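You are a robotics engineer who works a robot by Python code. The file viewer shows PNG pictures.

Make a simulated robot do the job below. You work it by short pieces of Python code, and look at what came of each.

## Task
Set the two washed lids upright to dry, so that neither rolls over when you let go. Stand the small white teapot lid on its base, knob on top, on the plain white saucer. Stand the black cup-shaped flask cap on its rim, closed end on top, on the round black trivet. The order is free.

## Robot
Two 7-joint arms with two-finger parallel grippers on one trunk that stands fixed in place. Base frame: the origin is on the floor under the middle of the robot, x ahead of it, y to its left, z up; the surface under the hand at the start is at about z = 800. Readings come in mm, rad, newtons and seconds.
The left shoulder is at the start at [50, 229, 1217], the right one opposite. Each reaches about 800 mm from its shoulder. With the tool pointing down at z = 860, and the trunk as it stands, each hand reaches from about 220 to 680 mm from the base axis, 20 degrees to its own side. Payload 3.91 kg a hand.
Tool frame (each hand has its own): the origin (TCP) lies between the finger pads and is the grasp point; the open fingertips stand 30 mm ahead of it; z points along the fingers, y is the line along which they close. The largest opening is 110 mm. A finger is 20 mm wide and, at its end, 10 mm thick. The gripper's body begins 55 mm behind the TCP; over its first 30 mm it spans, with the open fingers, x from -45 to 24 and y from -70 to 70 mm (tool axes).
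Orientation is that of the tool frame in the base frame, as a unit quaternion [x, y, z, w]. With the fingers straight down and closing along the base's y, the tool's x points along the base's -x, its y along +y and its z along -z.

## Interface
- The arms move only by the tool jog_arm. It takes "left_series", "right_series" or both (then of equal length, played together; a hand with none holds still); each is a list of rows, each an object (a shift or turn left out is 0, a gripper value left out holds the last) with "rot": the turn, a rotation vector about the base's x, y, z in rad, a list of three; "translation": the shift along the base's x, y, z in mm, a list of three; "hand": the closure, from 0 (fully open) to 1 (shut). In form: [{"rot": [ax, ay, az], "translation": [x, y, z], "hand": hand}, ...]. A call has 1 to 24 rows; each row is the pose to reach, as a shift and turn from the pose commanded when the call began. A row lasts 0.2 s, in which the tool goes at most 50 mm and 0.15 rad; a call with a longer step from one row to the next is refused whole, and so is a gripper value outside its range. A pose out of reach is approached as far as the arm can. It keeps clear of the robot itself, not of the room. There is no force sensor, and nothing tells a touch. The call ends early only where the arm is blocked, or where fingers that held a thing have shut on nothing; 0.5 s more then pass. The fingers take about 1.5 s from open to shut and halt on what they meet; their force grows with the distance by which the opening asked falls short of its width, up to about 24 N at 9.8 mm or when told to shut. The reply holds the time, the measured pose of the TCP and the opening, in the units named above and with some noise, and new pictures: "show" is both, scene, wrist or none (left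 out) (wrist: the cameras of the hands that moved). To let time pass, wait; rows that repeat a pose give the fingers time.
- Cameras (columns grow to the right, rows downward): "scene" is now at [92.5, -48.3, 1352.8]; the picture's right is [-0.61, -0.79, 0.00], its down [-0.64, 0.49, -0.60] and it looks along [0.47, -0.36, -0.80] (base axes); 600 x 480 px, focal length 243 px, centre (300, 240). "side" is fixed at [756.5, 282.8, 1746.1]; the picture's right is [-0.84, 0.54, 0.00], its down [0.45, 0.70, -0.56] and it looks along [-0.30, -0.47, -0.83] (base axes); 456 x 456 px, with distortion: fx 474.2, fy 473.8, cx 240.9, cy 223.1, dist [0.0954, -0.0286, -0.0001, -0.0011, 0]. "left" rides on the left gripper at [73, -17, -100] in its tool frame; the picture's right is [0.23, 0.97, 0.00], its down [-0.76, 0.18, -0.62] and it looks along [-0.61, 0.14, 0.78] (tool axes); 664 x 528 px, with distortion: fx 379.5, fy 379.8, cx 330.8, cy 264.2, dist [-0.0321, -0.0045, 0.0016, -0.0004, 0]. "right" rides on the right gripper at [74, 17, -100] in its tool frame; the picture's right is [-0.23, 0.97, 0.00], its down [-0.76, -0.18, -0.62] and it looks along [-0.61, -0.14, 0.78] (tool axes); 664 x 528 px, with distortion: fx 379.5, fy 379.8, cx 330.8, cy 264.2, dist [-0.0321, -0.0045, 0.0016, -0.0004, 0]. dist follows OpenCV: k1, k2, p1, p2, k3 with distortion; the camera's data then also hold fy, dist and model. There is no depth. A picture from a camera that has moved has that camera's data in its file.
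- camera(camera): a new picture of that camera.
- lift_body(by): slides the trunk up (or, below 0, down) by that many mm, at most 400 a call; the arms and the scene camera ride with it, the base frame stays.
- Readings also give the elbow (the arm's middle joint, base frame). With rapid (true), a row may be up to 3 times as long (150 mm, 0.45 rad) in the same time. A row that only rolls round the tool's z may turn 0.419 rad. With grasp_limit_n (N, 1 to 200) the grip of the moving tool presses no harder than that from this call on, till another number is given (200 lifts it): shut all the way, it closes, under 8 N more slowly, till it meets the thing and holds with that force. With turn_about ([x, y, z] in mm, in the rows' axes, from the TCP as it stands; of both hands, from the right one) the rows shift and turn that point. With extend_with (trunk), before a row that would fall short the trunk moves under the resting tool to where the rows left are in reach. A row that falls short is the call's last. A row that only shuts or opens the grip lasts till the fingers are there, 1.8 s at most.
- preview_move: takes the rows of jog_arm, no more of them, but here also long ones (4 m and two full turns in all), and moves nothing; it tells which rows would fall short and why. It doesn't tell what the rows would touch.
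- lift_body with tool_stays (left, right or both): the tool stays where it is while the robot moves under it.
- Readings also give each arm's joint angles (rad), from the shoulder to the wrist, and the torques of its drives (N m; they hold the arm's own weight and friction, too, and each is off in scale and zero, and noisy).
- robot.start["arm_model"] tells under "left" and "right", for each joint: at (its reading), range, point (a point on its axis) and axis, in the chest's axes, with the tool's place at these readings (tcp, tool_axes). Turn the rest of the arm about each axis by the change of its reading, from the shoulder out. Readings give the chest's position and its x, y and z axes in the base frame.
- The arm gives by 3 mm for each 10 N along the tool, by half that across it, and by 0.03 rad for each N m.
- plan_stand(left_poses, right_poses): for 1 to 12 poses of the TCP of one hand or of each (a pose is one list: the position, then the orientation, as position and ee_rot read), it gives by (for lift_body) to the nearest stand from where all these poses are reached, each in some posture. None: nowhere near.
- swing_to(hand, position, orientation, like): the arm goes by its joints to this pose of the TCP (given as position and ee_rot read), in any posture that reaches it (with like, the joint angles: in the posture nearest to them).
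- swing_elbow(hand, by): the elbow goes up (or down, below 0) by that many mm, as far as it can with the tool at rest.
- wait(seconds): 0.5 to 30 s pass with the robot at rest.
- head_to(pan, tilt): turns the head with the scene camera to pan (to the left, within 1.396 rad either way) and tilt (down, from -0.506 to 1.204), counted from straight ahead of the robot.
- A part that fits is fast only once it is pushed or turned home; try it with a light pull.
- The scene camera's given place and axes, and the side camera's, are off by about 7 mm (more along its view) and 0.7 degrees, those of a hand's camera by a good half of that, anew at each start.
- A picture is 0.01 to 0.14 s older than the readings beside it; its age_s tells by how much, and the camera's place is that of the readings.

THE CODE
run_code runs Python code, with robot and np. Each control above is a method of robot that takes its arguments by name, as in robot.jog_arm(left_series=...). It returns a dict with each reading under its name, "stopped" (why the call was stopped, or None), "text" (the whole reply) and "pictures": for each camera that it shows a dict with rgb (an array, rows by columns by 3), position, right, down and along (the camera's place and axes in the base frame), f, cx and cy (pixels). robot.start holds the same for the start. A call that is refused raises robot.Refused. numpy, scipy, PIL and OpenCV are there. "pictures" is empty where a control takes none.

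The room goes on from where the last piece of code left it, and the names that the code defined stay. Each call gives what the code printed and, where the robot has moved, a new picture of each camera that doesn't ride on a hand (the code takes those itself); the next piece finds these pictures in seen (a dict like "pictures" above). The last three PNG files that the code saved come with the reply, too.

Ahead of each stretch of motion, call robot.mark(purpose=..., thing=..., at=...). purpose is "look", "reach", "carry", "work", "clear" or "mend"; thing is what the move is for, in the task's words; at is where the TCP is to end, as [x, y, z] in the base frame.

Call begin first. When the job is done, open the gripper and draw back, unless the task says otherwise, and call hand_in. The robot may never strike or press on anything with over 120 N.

Request:
begin()

```text
The code runs in /workdir/runs/start0.
t: 0.0
left_position: [352.8, 2.5, 1172.1]
left_ee_rot: [0.0, 1.0, 0.0, 0.0]
left_gripper_width: 110.1
left_joint angles: [1.897, 0.293, -1.44, 1.826, -1.208, 1.702, -1.564]
left_joint torques: [11.07, 2.25, 5.46, -2.87, 0.09, -0.05, -0.1]
left_elbow: [334.5, 298.1, 1314.8]
right_position: [311.2, -314.9, 1207.8]
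right_ee_rot: [-0.001, 1.0, -0.001, 0.0]
right_gripper_width: 110.2
right_joint angles: [0.038, 2.145, 0.347, 2.135, -0.888, 1.552, -2.494]
right_joint torques: [5.38, 7.17, 4.57, -3.24, 0.01, 0.0, -0.04]
right_elbow: [59.9, -489.3, 1390.7]
trunk travel left (down, up): [-437.0, 66.0]
chest position: [0.4, -0.7, 1216.4]
chest axes: [[1.0, 0.0, 0.0], [0.0, 1.0, 0.0], [0.0, 0.0, 1.0]]
head pan, tilt: [-0.653, 0.93]
at 0 s; pictures: scene, side
```

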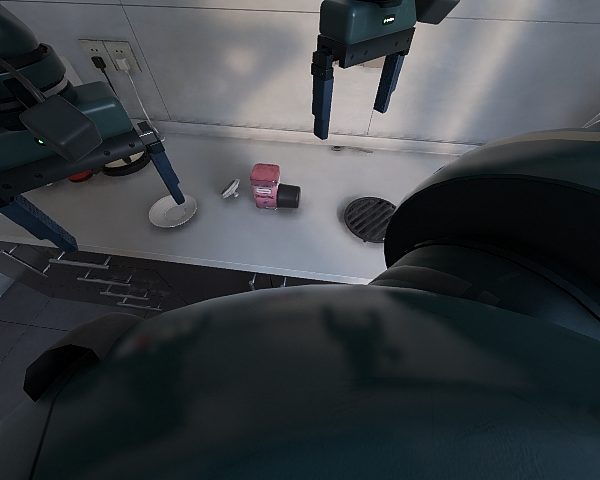

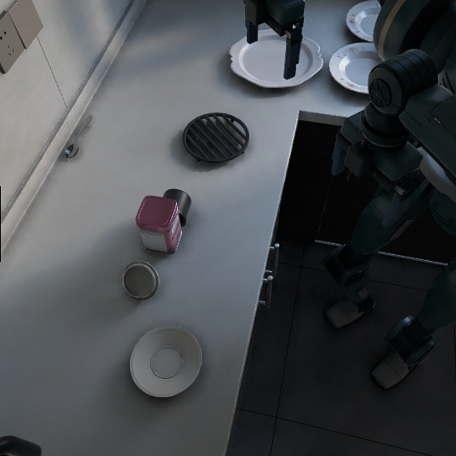

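```python
from PIL import Image
import cv2
print(robot.start.keys())
print(robot.start['arm_model'])
P={}
for c in ['scene','side','left','right']:
    r=robot.camera(camera=c)
    P[c]=r['pictures'][c]
    print(c,{k:v for k,v in P[c].items() if k!='rgb'})
def save(im,name,box=None,s=1):
    a=im['rgb'] if isinstance(im,dict) else im
    I=Image.fromarray(a)
    if box: I=I.crop(box)
    if s!=1: I=I.resize((int(I.width*s),int(I.height*s)),Image.BICUBIC)
    I.save(name)
save(P['left'],'l.png',s=1.5);save(P['right'],'r.png',s=1.5);save(P['side'],'s.png',(90,90,290,420),4)
```

```text
dict_keys(['stopped', 'text', 't', 'left_position', 'left_ee_rot', 'left_gripper_width', 'left_joint angles', 'left_joint torques', 'left_elbow', 'right_position', 'right_ee_rot', 'right_gripper_width', 'right_joint angles', 'right_joint torques', 'right_elbow', 'trunk travel left (down, up)', 'chest position', 'chest axes', 'head pan, tilt', 'pictures', 'arm_model'])
{'left': {'at': [1.89717, 0.29269, -1.43955, 1.82509, -1.20847, 1.70257, -1.56382], 'range': [[-1.15192, 2.96706], [-0.40143, 2.56563], [-2.56563, 2.56563], [0.03491, 2.51327], [-2.86234, 2.86234], [-2.00713, 2.00713], [-3.00197, 3.00197]], 'point': [[50.0, 164.6, 0.0], [50.0, 229.0, 0.0], [134.3, 255.8, 28.6], [335.7, 299.5, 99.5], [353.8, 205.1, 119.1], [352.5, 2.9, 146.0], [352.5, 2.9, 91.0]], 'axis': [[0.0, -1.0, 0.0], [-0.3207, 0.0, 0.9472], [-0.9069, -0.2885, -0.307], [0.3537, -0.1253, -0.9269], [0.0065, 0.9913, -0.1315], [1.0, -0.0066, 0.0], [0.0, 0.0002, 1.0]], 'slides': [False, False, False, False, False, False, False], 'tcp': [352.5, 2.9, -44.0], 'tool_axes': [[-1.0, -0.0004, 0.0], [-0.0004, 1.0, -0.0002], [0.0, -0.0002, -1.0]]}, 'right': {'at': [0.03805, 2.14536, 0.34784, 2.13436, -0.88837, 1.55247, -2.49338], 'range':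 [[-1.15192, 2.96706], [-0.40143, 2.56563], [-2.56563, 2.56563], [0.03491, 2.51327], [-2.86234, 2.86234], [-2.00713, 2.00713], [-3.00197, 3.00197]], 'point': [[50.0, -164.6, 0.0], [50.0, -229.0, 0.0], [48.1, -307.1, 50.5], [62.2, -485.5, 174.8], [148.2, -439.6, 185.7], [310.5, -316.2, 182.0], [310.6, -316.2, 127.0]], 'axis': [[0.0, -1.0, 0.0], [-0.9993, 0.0, -0.038], [-0.0207, -0.8394, 0.5431], [-0.3706, 0.511, 0.7756], [0.796, 0.605, -0.0182], [-0.6051, 0.7961, -0.0005], [0.0004, -0.0003, -1.0]], 'slides': [False, False, False, False, False, False, False], 'tcp': [310.6, -316.3, -8.0], 'tool_axes': [[-1.0, -0.0017, -0.0004], [-0.0017, 1.0, -0.0003], [0.0004, -0.0003, -1.0]]}}
scene {'position': array([  92.5,  -48.3, 1352.8]), 'right': array([-0.6074, -0.7944,  0.    ]), 'down': array([-0.6373,  0.4873, -0.597 ]), 'along': array([ 0.4742, -0.3626, -0.8023]), 'f': 243.4, 'cx': 300.0, 'cy': 240.0, 'age_s': 0.022}
side {'position': array([ 756.5,  282.8, 1746.1]), 'right': array([-0.8409,  0.5411,  0.    ]), 'down': array([ 0.4494,  0.6984, -0.557 ]), 'along': array([-0.3014, -0.4684, -0.8305]), 'f': 474.2, 'cx': 240.9, 'cy': 223.1, 'fy': 473.8, 'dist': array([ 0.0954, -0.0286, -0.0001, -0.0011,  0.    ]), 'model': 'radial', 'age_s': 0.014}
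left {'position': array([ 278.7,  -16.6, 1271.7]), 'right': array([-2.258e-01,  9.741e-01, -9.000e-04]), 'down': array([0.762 , 0.1772, 0.6229]), 'along': array([ 0.607 ,  0.14  , -0.7823]), 'f': 379.5, 'cx': 330.8, 'cy': 264.2, 'fy': 379.8, 'dist': array([-0.0321, -0.0045,  0.0016, -0.0004,  0.    ]), 'model': 'radial', 'age_s': 0.043}
right {'position': array([ 235.7, -299. , 1308.5]), 'right': array([2.269e-01, 9.739e-01, 1.000e-04]), 'down': array([ 0.7614, -0.1776,  0.6234]), 'along': array([ 0.6072, -0.1414, -0.782 ]), 'f': 379.5, 'cx': 330.8, 'cy': 264.2, 'fy': 379.8, 'dist': array([-0.0321, -0.0045,  0.0016, -0.0004,  0.    ]), 'model': 'radial', 'age_s': 0.042}
at 0 s; pictures: l.png, r.png, s.png
```

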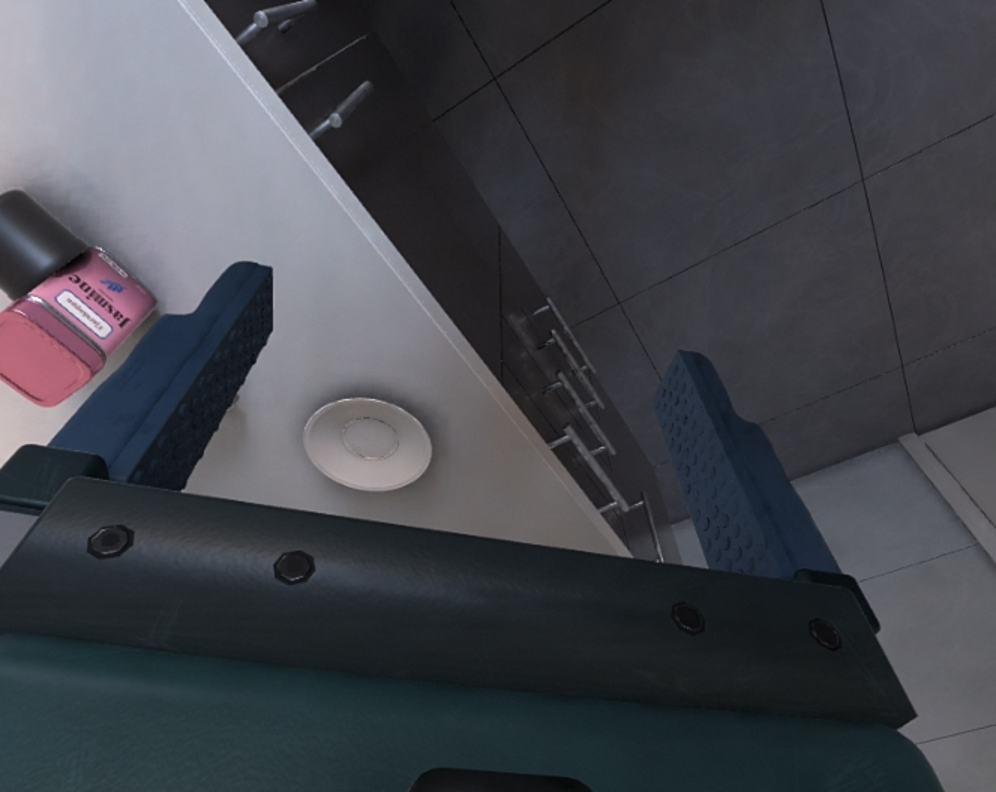

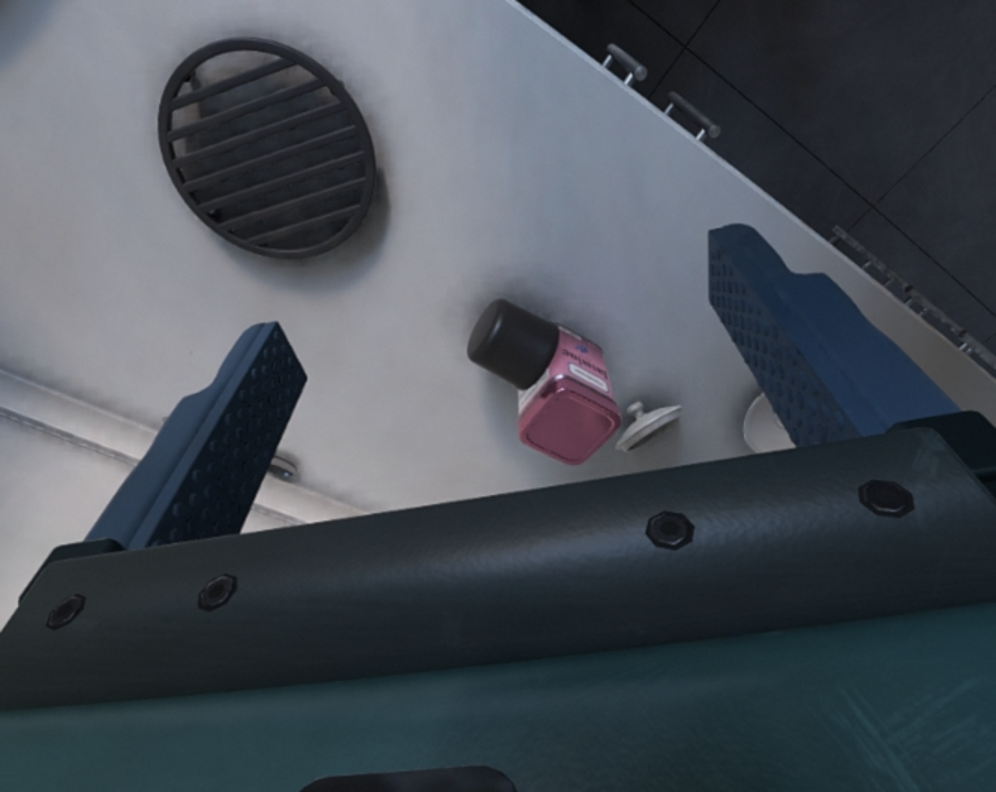

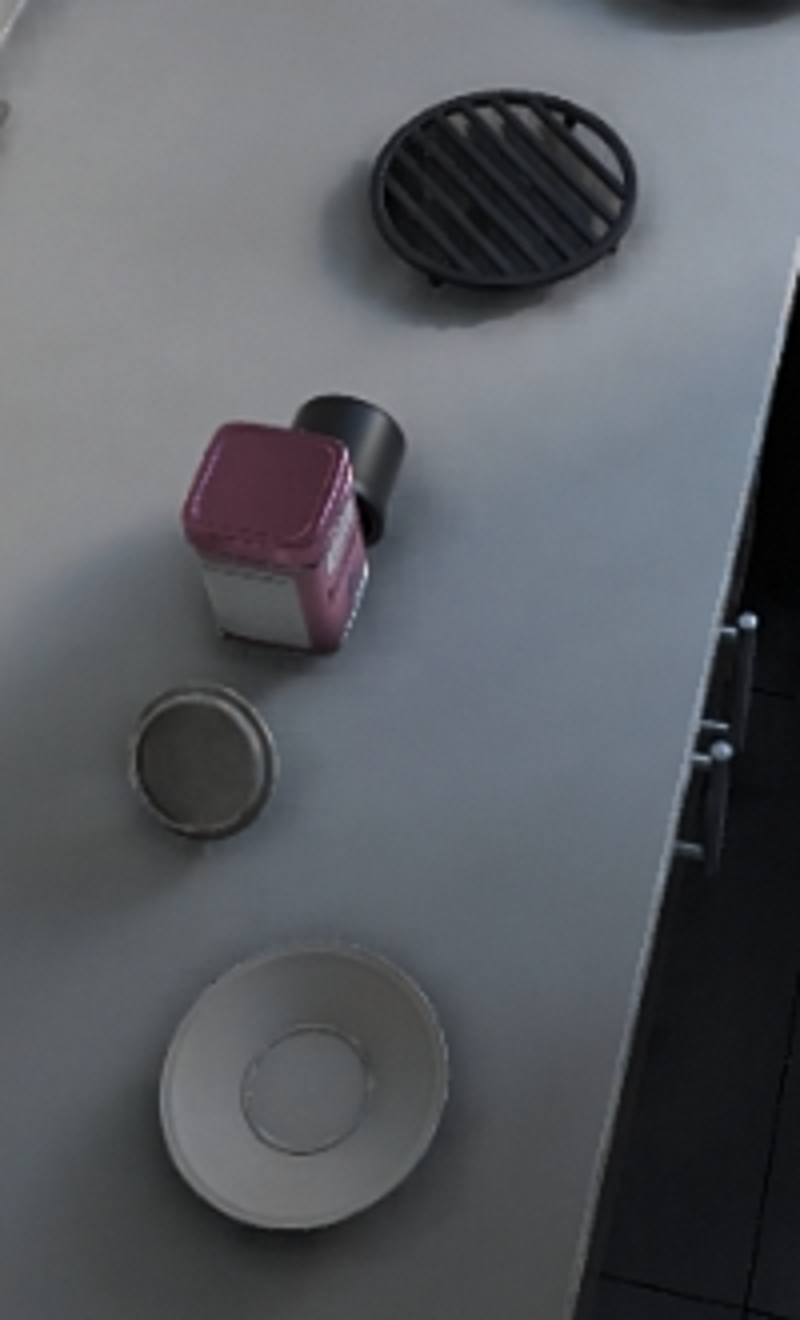

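```python
from scipy.spatial.transform import Rotation as Rot
from scipy.optimize import least_squares
def Kd(c):
    K=np.array([[c['f'],0,c['cx']],[0,c.get('fy',c['f']),c['cy']],[0,0,1.]])
    return K,np.array(c.get('dist',np.zeros(5)),float)
def Rc(c):
    R=np.array([c['right'],c['down'],c['along']],float)
    u,s,vt=np.linalg.svd(R); return u@vt
def ray(c,u,v):
    K,d=Kd(c)
    p=cv2.undistortPoints(np.array([[[u,v]]],float),K,d)[0,0]
    w=Rc(c).T@np.array([p[0],p[1],1]); return np.array(c['position'],float),w/np.linalg.norm(w)
def onz(c,u,v,z):
    o,w=ray(c,u,v); return o+w*(z-o[2])/w[2]
def proj(c,X):
    X=np.atleast_2d(np.array(X,float)); K,d=Kd(c)
    Y=(X-c['position'])@Rc(c).T
    return cv2.projectPoints(Y,np.zeros(3),np.zeros(3),K,d)[0][:,0]
def tri(obs):
    A=np.zeros((3,3));b=np.zeros(3)
    for c,u,v in obs:
        o,w=ray(c,u,v);M=np.eye(3)-np.outer(w,w);A+=M;b+=M@o
    X=np.linalg.solve(A,b)
    return X,[np.round(proj(c,X)[0]-[u,v],1) for c,u,v in obs]
from PIL import ImageDraw
def zoom(c,box,s,name=None,pts=None,step=10,gain=1.0,gamma=1.0):
    a=c['rgb'].astype(float)/255
    a=np.clip((a*gain)**gamma,0,1)
    I=Image.fromarray((a*255).astype(np.uint8)).crop(box).resize(((box[2]-box[0])*s,(box[3]-box[1])*s),Image.BICUBIC)
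    D=ImageDraw.Draw(I)
    for u in range((box[0]//step+1)*step,box[2],step):
        x=(u-box[0]+.5)*s; D.line([x,0,x,6],fill='yellow'); D.text((x-8,8),str(u),fill='yellow')
    for v in range((box[1]//step+1)*step,box[3],step):
        y=(v-box[1]+.5)*s; D.line([0,y,6,y],fill='yellow'); D.text((8,y-5),str(v),fill='yellow')
    if pts is not None:
        for X,col in pts:
            for u,v in proj(c,X):
                x=(u-box[0]+.5)*s;y=(v-box[1]+.5)*s
                D.ellipse([x-1,y-1,x+1,y+1],fill=col)
    if name: I.save(name)
    return I
def avg(cam,n=6):
    cs=[robot.camera(camera=cam)['pictures'][cam] for i in range(n)]
    c=dict(cs[-1]); c['rgb']=np.mean([k['rgb'].astype(float) for k in cs],0).astype(np.uint8)
    for k in ['position','right','down','along']: c[k]=np.mean([q[k] for q in cs],0)
    return c
P={c:avg(c,4) for c in P}
zoom(P['right'],(300,185,470,320),6,'r.png')
zoom(P['scene'],(210,150,320,230),9,'c.png')
zoom(P['side'],(110,175,210,310),8,'s.png',gain=1.6)
```

```text
at 0 s; pictures: r.png, c.png, s.png
```

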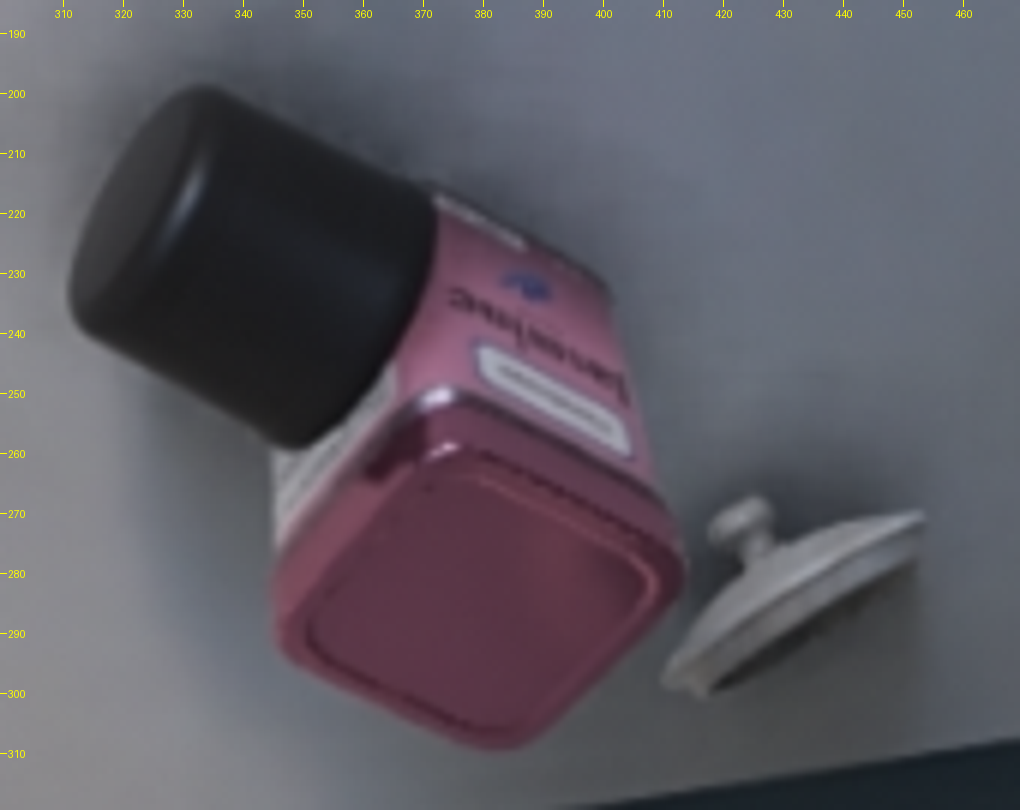

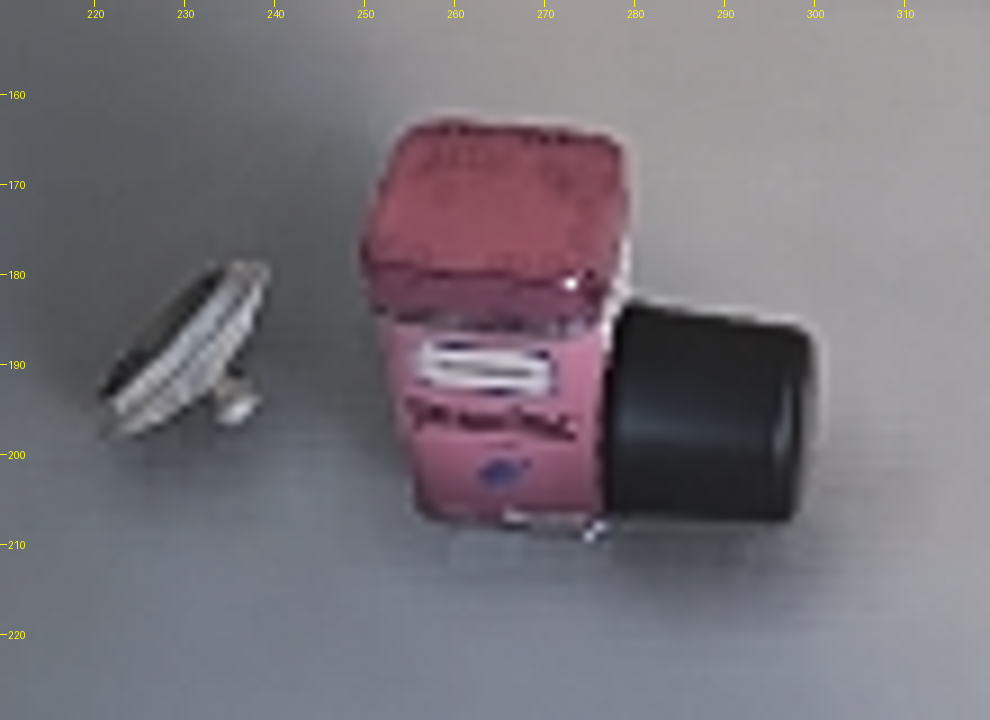

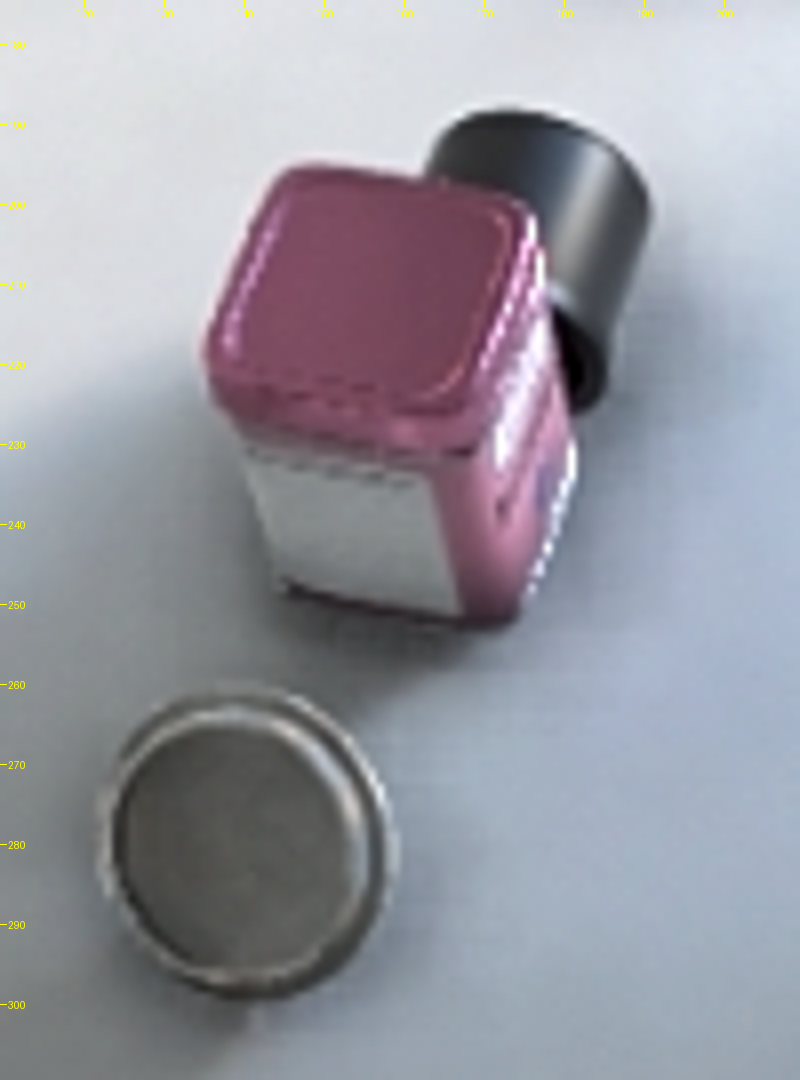

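```python
R_,C_,S_,L_=P['right'],P['scene'],P['side'],P['left']
print('knob',tri([(R_,423,271),(C_,235.7,194.5)]))
print('tin top',tri([(R_,379.5,284),(C_,265,171.5),(S_,155.5,210.5)]))
print('lid c',tri([(R_,432,284.5),(C_,230,188),(S_,140.3,279.8)]))
print('cap',tri([(R_,341,228),(C_,288,195.5),(S_,175,206)]))
def cat(ims,name):
    W=sum(i.width for i in ims);H=max(i.height for i in ims)
    O=Image.new('RGB',(W,H));x=0
    for i in ims: O.paste(i,(x,0));x+=i.width
    O.save(name)
cat([zoom(L_,(195,255,295,335),6),zoom(S_,(120,315,212,405),6,gain=1.8),zoom(C_,(140,185,205,235),6)],'a.png')
cat([zoom(R_,(95,15,260,185),5,gain=1.5),zoom(S_,(175,100,255,175),6,gain=1.6),zoom(C_,(335,190,400,250),6,gain=1.5)],'b.png')
zoom(L_,(0,110,170,290),5,'c.png')
```

```text
knob (array([ 672.94930692, -238.23732894,  815.79067732]), [array([1.2, 2.1]), array([1. , 0.9])])
tin top (array([ 591.99578625, -310.60468543,  919.29051689]), [array([1.8, 2.5]), array([1. , 1.4]), array([-0.4, -0.5])])
lid c (array([ 685.73971511, -227.80438157,  836.86524922]), [array([1.5, 1.3]), array([0.3, 1.6]), array([-1.3, -1.3])])
cap (array([ 535.20732006, -348.35819529,  850.06357656]), [array([3.5, 2.2]), array([1.7, 1.3]), array([-0.9, -0.6])])
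at 0 s; pictures: a.png, b.png, c.png
```

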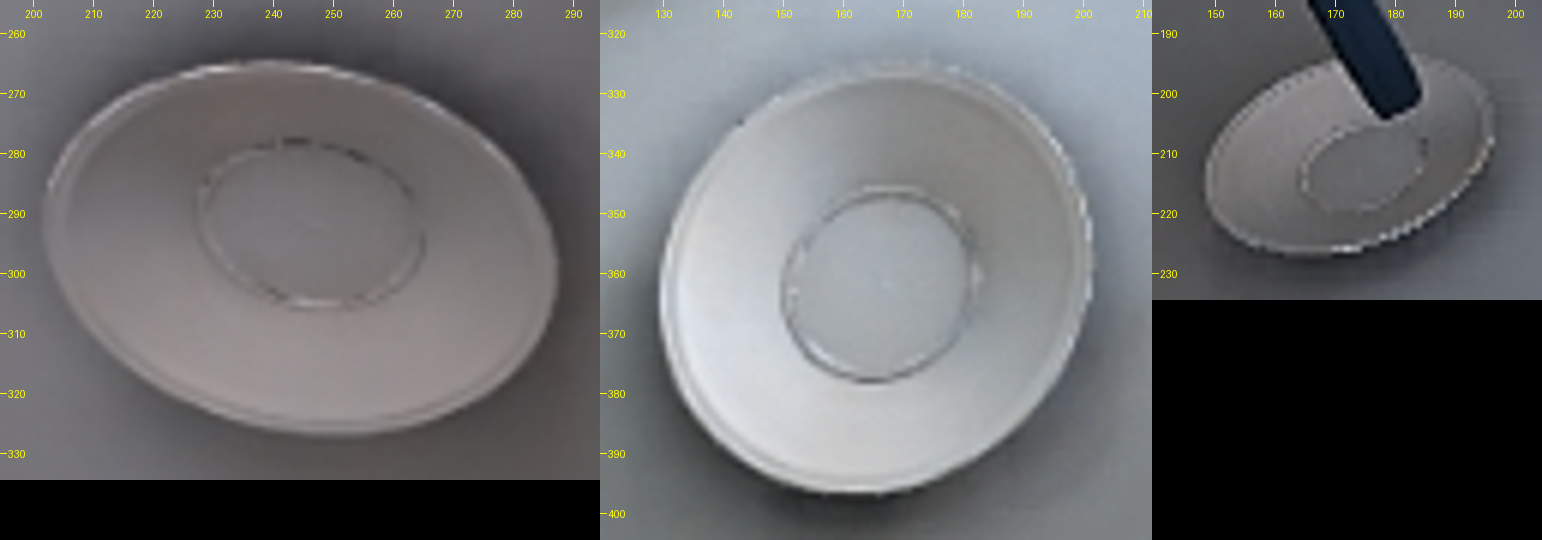

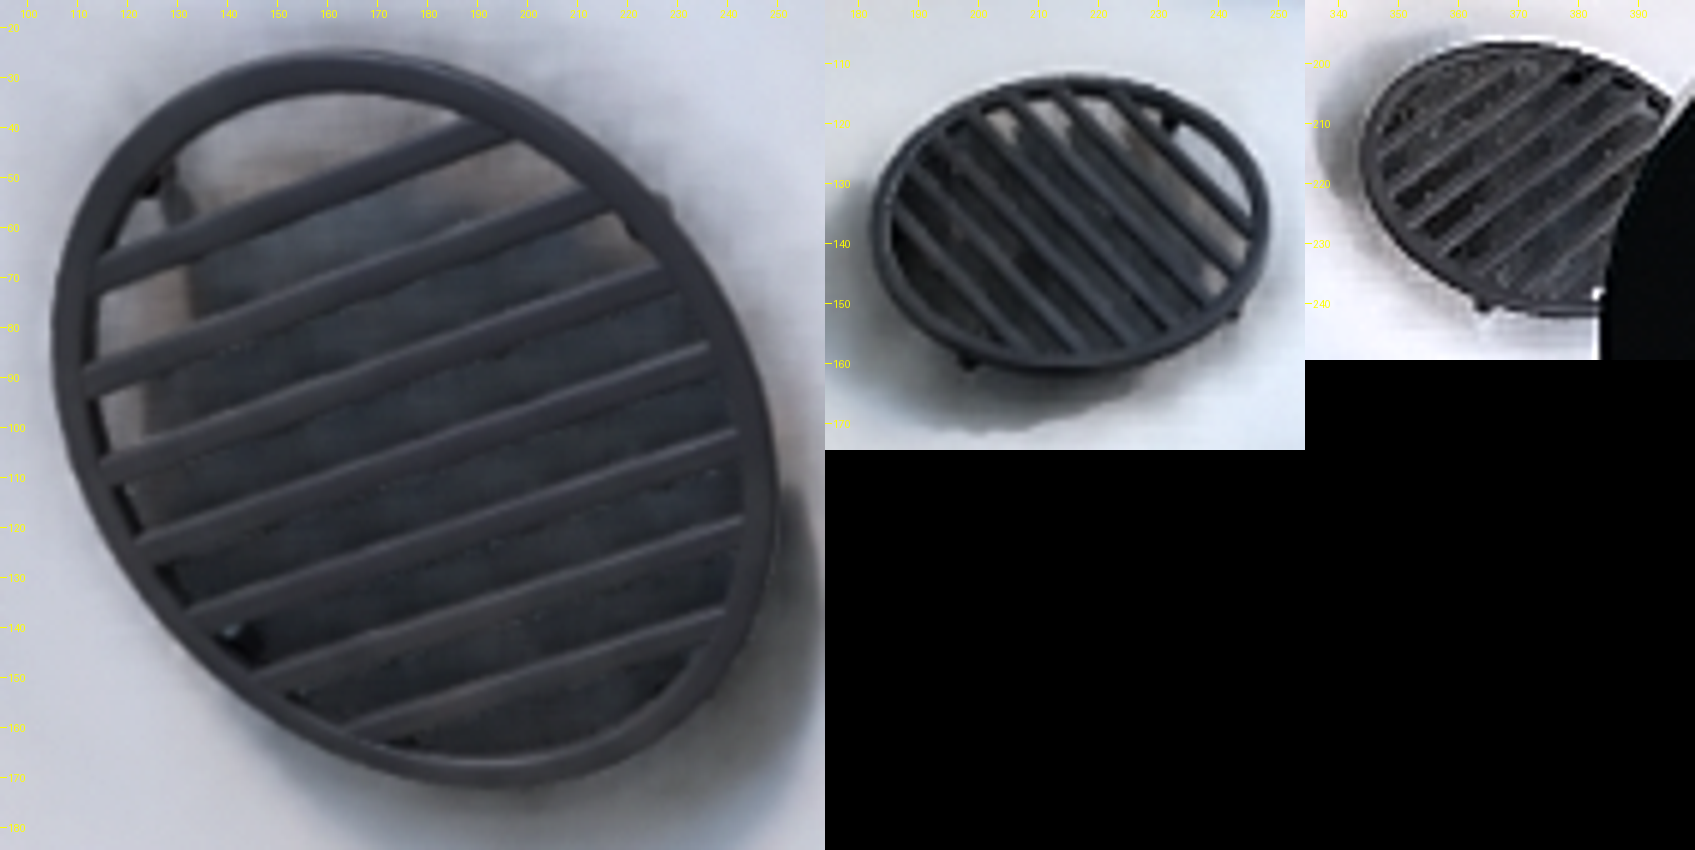

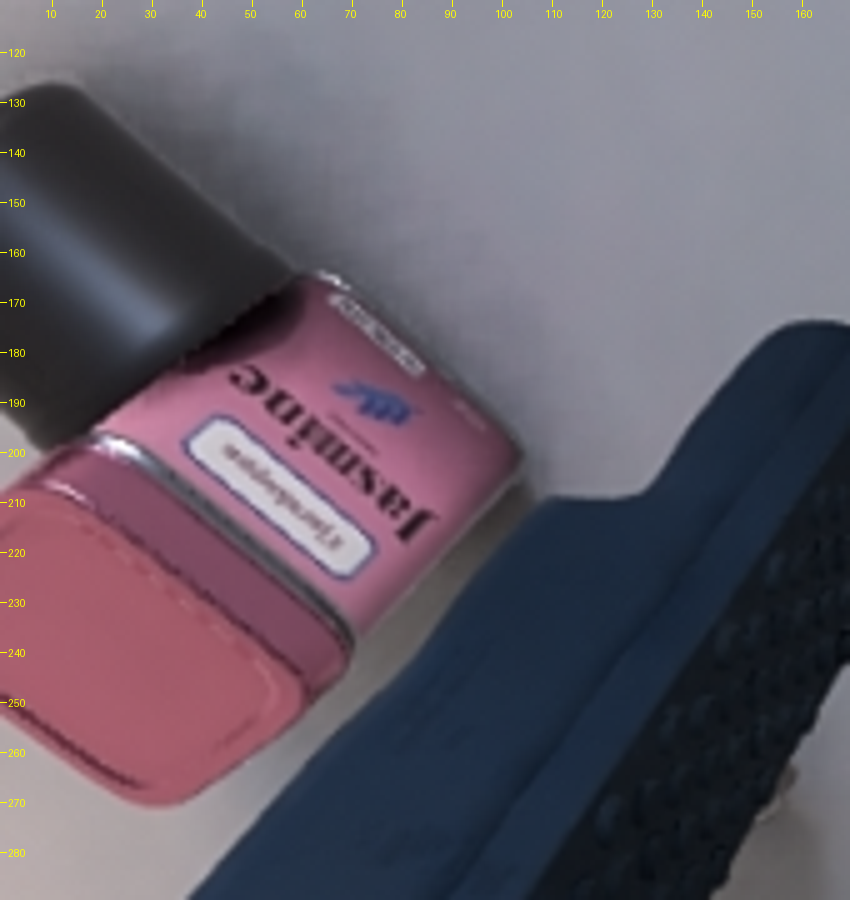

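```python
def zp(box0,s,pts,off=0):
    p=np.array(pts,float); p[:,0]-=off
    return p/s+np.array(box0)-.5
def circ(c,a,r,n=72):
    a=np.array(a,float);a/=np.linalg.norm(a)
    e=np.cross(a,[0.13,0.21,0.97] if abs(a[2])<.9 else [1,0,0]);e/=np.linalg.norm(e);f=np.cross(a,e)
    t=np.linspace(0,2*np.pi,n,endpoint=False)
    return np.array(c)+r*(np.outer(np.cos(t),e)+np.outer(np.sin(t),f))
from scipy.spatial import ConvexHull
def sd(c,X,pts):
    h=ConvexHull(proj(c,X)); return (pts@h.equations[:,:2].T+h.equations[:,2]).max(1)
def adj(c,d):
    # d: shift and turn in camera axes
    R=Rc(c); k=dict(c); k['position']=np.array(c['position'])+R.T@d[:3]
    R2=Rot.from_rotvec(d[3:]).as_matrix()@R; k['right'],k['down'],k['along']=R2; return k
OB=[] # (cam dict, cam name, shape, pts)
OB+=[(L_,'left','srim',zp((195,255),6,[(43,222),(60,165),(120,103),(200,68),(270,61),(350,71),(440,107),(520,178),(558,270),(535,350),(450,415),(335,436),(220,417),(120,358),(62,290)]))]
OB+=[(L_,'left','sin',zp((195,255),6,[(197,210),(215,168),(290,141),(355,154),(410,196),(423,240),(395,288),(325,307),(250,288),(210,250)]))]
OB+=[(S_,'side','srim',zp((120,315),6,[(660,300),(680,205),(740,122),(820,72),(895,61),(975,80),(1055,145),(1093,255),(1070,355),(1000,442),(930,482),(855,494),(770,472),(690,400)],600))]
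OB+=[(S_,'side','sin',zp((120,315),6,[(783,295),(805,230),(885,191),(950,210),(978,275),(955,340),(875,381),(808,357)],600))]
OB+=[(C_,'scene','srim',zp((140,185),6,[(1204,182),(1222,132),(1280,84),(1325,65),(1440,59),(1480,85),(1495,125),(1470,180),(1400,232),(1310,254),(1235,233)],1152))]
OB+=[(R_,'right','triv',zp((95,15),5,[(52,340),(75,222),(140,128),(240,68),(350,48),(470,72),(580,138),(680,245),(748,375),(777,510),(760,620),(700,710),(610,770),(510,787),(390,768),(270,705),(160,598),(80,465)]))]
OB+=[(S_,'side','triv',zp((175,100),6,[(870,235),(895,160),(965,100),(1075,73),(1180,95),(1250,152),(1271,210),(1245,290),(1170,352),(1070,374),(990,360),(900,305)],825))]
OB+=[(C_,'scene','triv',zp((335,190),6,[(1360,160),(1380,98),(1440,54),(1510,40),(1590,52),(1660,92),(1385,230),(1450,288),(1530,314),(1580,318)],1305))]
OB+=[(R_,'right','cap',zp((300,185),6,[(68,295),(82,232),(120,158),(165,103),(200,84),(225,88),(300,129),(380,171),(420,186),(437,225),(420,295),(380,372),(330,432),(293,450),(270,444),(200,399),(120,354),(82,330)]))]
OB+=[(C_,'scene','cap',zp((210,150),9,[(635,300),(700,311),(790,324),(812,350),(812,420),(802,490),(785,520),(700,519),(615,519),(601,480),(604,400),(615,330)]))]
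OB+=[(S_,'side','cap',zp((110,175),8,[(428,165),(455,122),(510,108),(570,121),(625,160),(652,210),(635,275),(615,335),(608,380),(585,412)]))]
OB+=[(L_,'left','cap',zp((0,110),5,[(10,94),(50,83),(80,90),(160,158),(240,232),(290,268),(10,425),(40,450)]))]
OB+=[(S_,'side','lrim',zp((110,175),8,[(98,840),(115,760),(165,705),(240,684),(320,707),(378,770),(399,850),(378,930),(325,984),(255,1001),(185,985),(120,920)]))]
OB+=[(S_,'side','lfl',zp((110,175),8,[(160,727),(235,706),(305,730),(355,785),(370,850),(350,920),(300,968),(235,984),(170,968),(120,915),(104,845)]))]
OB+=[(R_,'right','lbody',zp((300,185),6,[(661,683),(672,660),(705,612),(745,570),(790,542),(850,519),(918,510),(926,522),(919,552),(705,697)]))]
OB+=[(R_,'right','lfl',zp((300,185),6,[(919,552),(700,695),(810,610),(760,644),(860,578)]))]
OB+=[(R_,'right','knob',zp((300,185),6,[(708,530),(722,507),(750,494),(770,500),(775,516),(718,544)]))]
OB+=[(C_,'scene','lbody',zp((210,150),9,[(108,432),(101,397),(140,340),(190,287),(228,263),(265,262),(268,295),(250,340),(215,383),(170,417),(130,435)]))]
OB+=[(C_,'scene','knob',zp((210,150),9,[(218,418),(235,425),(255,412),(260,395)]))]
names=['tz','sx','sy','sh','sr','sih','sir','tx','ty','th','tr','cx','cy','cyaw','cr1','cr2','cL','lx','ly','lyaw','ltilt','lR','lfr','lfh','ldh','lkh','lkr']
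x0=dict(tz=803,sx=640,sy=-60,sh=18,sr=72,sih=6,sir=32,tx=350,ty=-520,th=22,tr=85,cx=535,cy=-348,cyaw=0.8,cr1=35,cr2=33,cL=70,lx=685,ly=-228,lyaw=-2.4,ltilt=0.7,lR=40,lfr=34,lfh=9,ldh=11,lkh=26,lkr=10)
def models(p):
    Z=[0,0,1];M={}
    tz=p['tz']
    M['srim']=np.vstack([circ([p['sx'],p['sy'],tz+p['sh']-k],Z,p['sr']) for k in (0,1.5)])
    M['sin']=circ([p['sx'],p['sy'],tz+p['sih']],Z,p['sir'])
    M['triv']=np.vstack([circ([p['tx'],p['ty'],tz+p['th']-k],Z,p['tr']-q) for k,q in ((0,2),(2,0),(6,0),(8,2))])
    pit=np.arctan2(p['cr1']-p['cr2'],p['cL']-4)
    a=np.array([np.cos(p['cyaw'])*np.cos(pit),np.sin(p['cyaw'])*np.cos(pit),np.sin(pit)]) # to the open end
    c=np.array([p['cx'],p['cy'],tz+(p['cr1']+p['cr2'])/2]);L=p['cL']
    M['cap']=np.vstack([circ(c+a*L/2,a,p['cr1']),circ(c-a*(L/2-4),a,p['cr2']),circ(c-a*(L/2-1.2),a,p['cr2']-1.2),circ(c-a*L/2,a,p['cr2']-4)])
    M['cap_a']=a;M['cap_c']=c
    t=p['ltilt'] # tilt of the disc from level ; k towards the knob
    k=np.array([np.cos(p['lyaw'])*np.sin(t),np.sin(p['lyaw'])*np.sin(t),-np.cos(t)])
    c=np.array([p['lx'],p['ly'],tz+p['lR']*np.sin(t)+1*np.cos(t)])
    M['lrim']=np.vstack([circ(c+k*q,k,p['lR']) for q in(-1,1)])
    M['lfl']=circ(c-k*p['lfh'],k,p['lfr'])
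    M['lbody']=np.vstack([M['lrim'],M['lfl']]+[circ(c+k*(1+p['ldh']*(1-q*q)),k,p['lR']*q) for q in(.2,.4,.6,.8)])
    M['knob']=np.vstack([circ(c+k*(p['lkh']+6*np.sin(q)),k,p['lkr']*np.cos(q),24) for q in np.linspace(-1.3,1.3,9)])
    M['lid_k']=k;M['lid_c']=c
    return M
cams=['scene','side','left','right']
sig={'scene':[4,4,7,.008,.008,.008],'side':[4,4,7,.008,.008,.008],'left':[2.3,2.3,4,.0045,.0045,.0045],'right':[2.3,2.3,4,.0045,.0045,.0045]}
def unpack(x):
    return dict(zip(names,x)),{c:x[len(names)+6*i:len(names)+6*i+6]*np.array(sig[c]) for i,c in enumerate(cams)}
def res(x):
    p,D=unpack(x);M=models(p)
    r=[sd(adj(c,D[n]),M[s],pts)/0.5 for c,n,s,pts in OB]
    r.append(x[len(names):]); r.append([(p['tz']-800)/15,(M['knob'][:,2].min()-p['tz'])/0.7])
    return np.concatenate(r)
x=np.array([x0[n] for n in names]+[0]*24,float)
sol=least_squares(res,x,x_scale='jac',loss='soft_l1',f_scale=2)
p,D=unpack(sol.x);M=models(p)
cov=np.linalg.inv(sol.jac.T@sol.jac)
for i,n in enumerate(names): print(n,round(p[n],2),'+-',round(cov[i,i]**.5,2))
print(np.round(sol.x[len(names):].reshape(4,6),1))
for c,n,s,pts in OB: print(n,s,np.round(np.std(sd(adj(c,D[n]),M[s],pts)),2))
print(M['lid_c'],M['lid_k'],M['cap_c'],M['cap_a'])
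```

```text
tz 801.48 +- 4.84
sx 727.59 +- 4.45
sy -56.02 +- 2.5
sh 19.12 +- 1.32
sr 69.44 +- 0.59
sih 4.36 +- 1.43
sir 31.53 +- 0.35
tx 335.33 +- 3.05
ty -519.5 +- 4.23
th 17.76 +- 1.65
tr 88.62 +- 0.86
cx 545.53 +- 3.45
cy -359.02 +- 3.0
cyaw 0.8 +- 0.01
cr1 36.52 +- 0.38
cr2 33.53 +- 0.41
cL 64.98 +- 0.82
lx 694.25 +- 4.25
ly -232.89 +- 2.65
lyaw -2.52 +- 0.01
ltilt 0.74 +- 0.01
lR 43.01 +- 0.46
lfr 37.84 +- 0.51
lfh 6.93 +- 0.64
ldh 14.21 +- 0.86
lkh 27.66 +- 0.7
lkr 10.56 +- 0.6
[[ 1.4  0.2 -1.4  0.4 -0.2  0.2]
 [-1.1 -0.1  0.7  0.2  0.9 -0.6]
 [ 0.6 -0.5 -0.9 -0.3 -0.2 -0.4]
 [ 0.6  0.6  1.6  1.7  1.1  1.4]]
left srim 0.25
left sin 0.18
side srim 0.42
side sin 0.31
scene srim 0.2
right triv 1.01
side triv 0.24
scene triv 0.22
right cap 0.3
scene cap 0.33
side cap 0.23
left cap 0.31
side lrim 0.2
side lfl 0.44
right lbody 0.32
right lfl 0.17
right knob 0.36
scene lbody 0.47
scene knob 0.14
[ 694.24510103 -232.8862691   831.25279073] [-0.5491364  -0.39263769 -0.73775664] [ 545.53186094 -359.02297146  836.50370231] [0.69563512 0.71672582 0.04894777]
at 0 s; pictures: none, as the robot has not moved
```

```python
A={n:adj(P[n],D[n]) for n in cams}
ov=[(M[k],col) for k,col in [('srim','red'),('sin','red'),('triv','red'),('cap','lime'),('lrim','cyan'),('lfl','red')]]
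cat([zoom(A['right'],(95,15,260,185),5,gain=1.5,pts=ov),zoom(A['right'],(300,185,470,320),5,pts=ov)],'a.png')
zoom(P['side'],(0,0,456,456),3,'b.png',step=50,gain=1.5)
zoom(P['scene'],(0,0,600,330),3,'c.png',step=50)
tz=p['tz']
for u,v in [(298,112),(262,275),(226,450),(345,119)]: print('edge',onz(A['side'],u,v,tz).round())
for u,v in [(145,5),(80,120),(2,252)]: print('wall',onz(A['side'],u,v,tz).round())
print('tin top',tri([(A['right'],379.5,284),(A['scene'],265,171.5),(A['side'],155.5,210.5)]))
```

```text
edge [  88. -483.  801.]
edge [ 461. -113.  801.]
edge [711. 140. 801.]
edge [  -3. -389.  801.]
wall [  219. -1169.   801.]
wall [ 612. -784.  801.]
wall [ 919. -483.  801.]
tin top (array([ 599.64740432, -316.94530793,  914.05755867]), [array([-1. ,  1.4]), array([-0.2,  0.4]), array([0.6, 0.1])])
at 0 s; pictures: a.png, b.png, c.png
```

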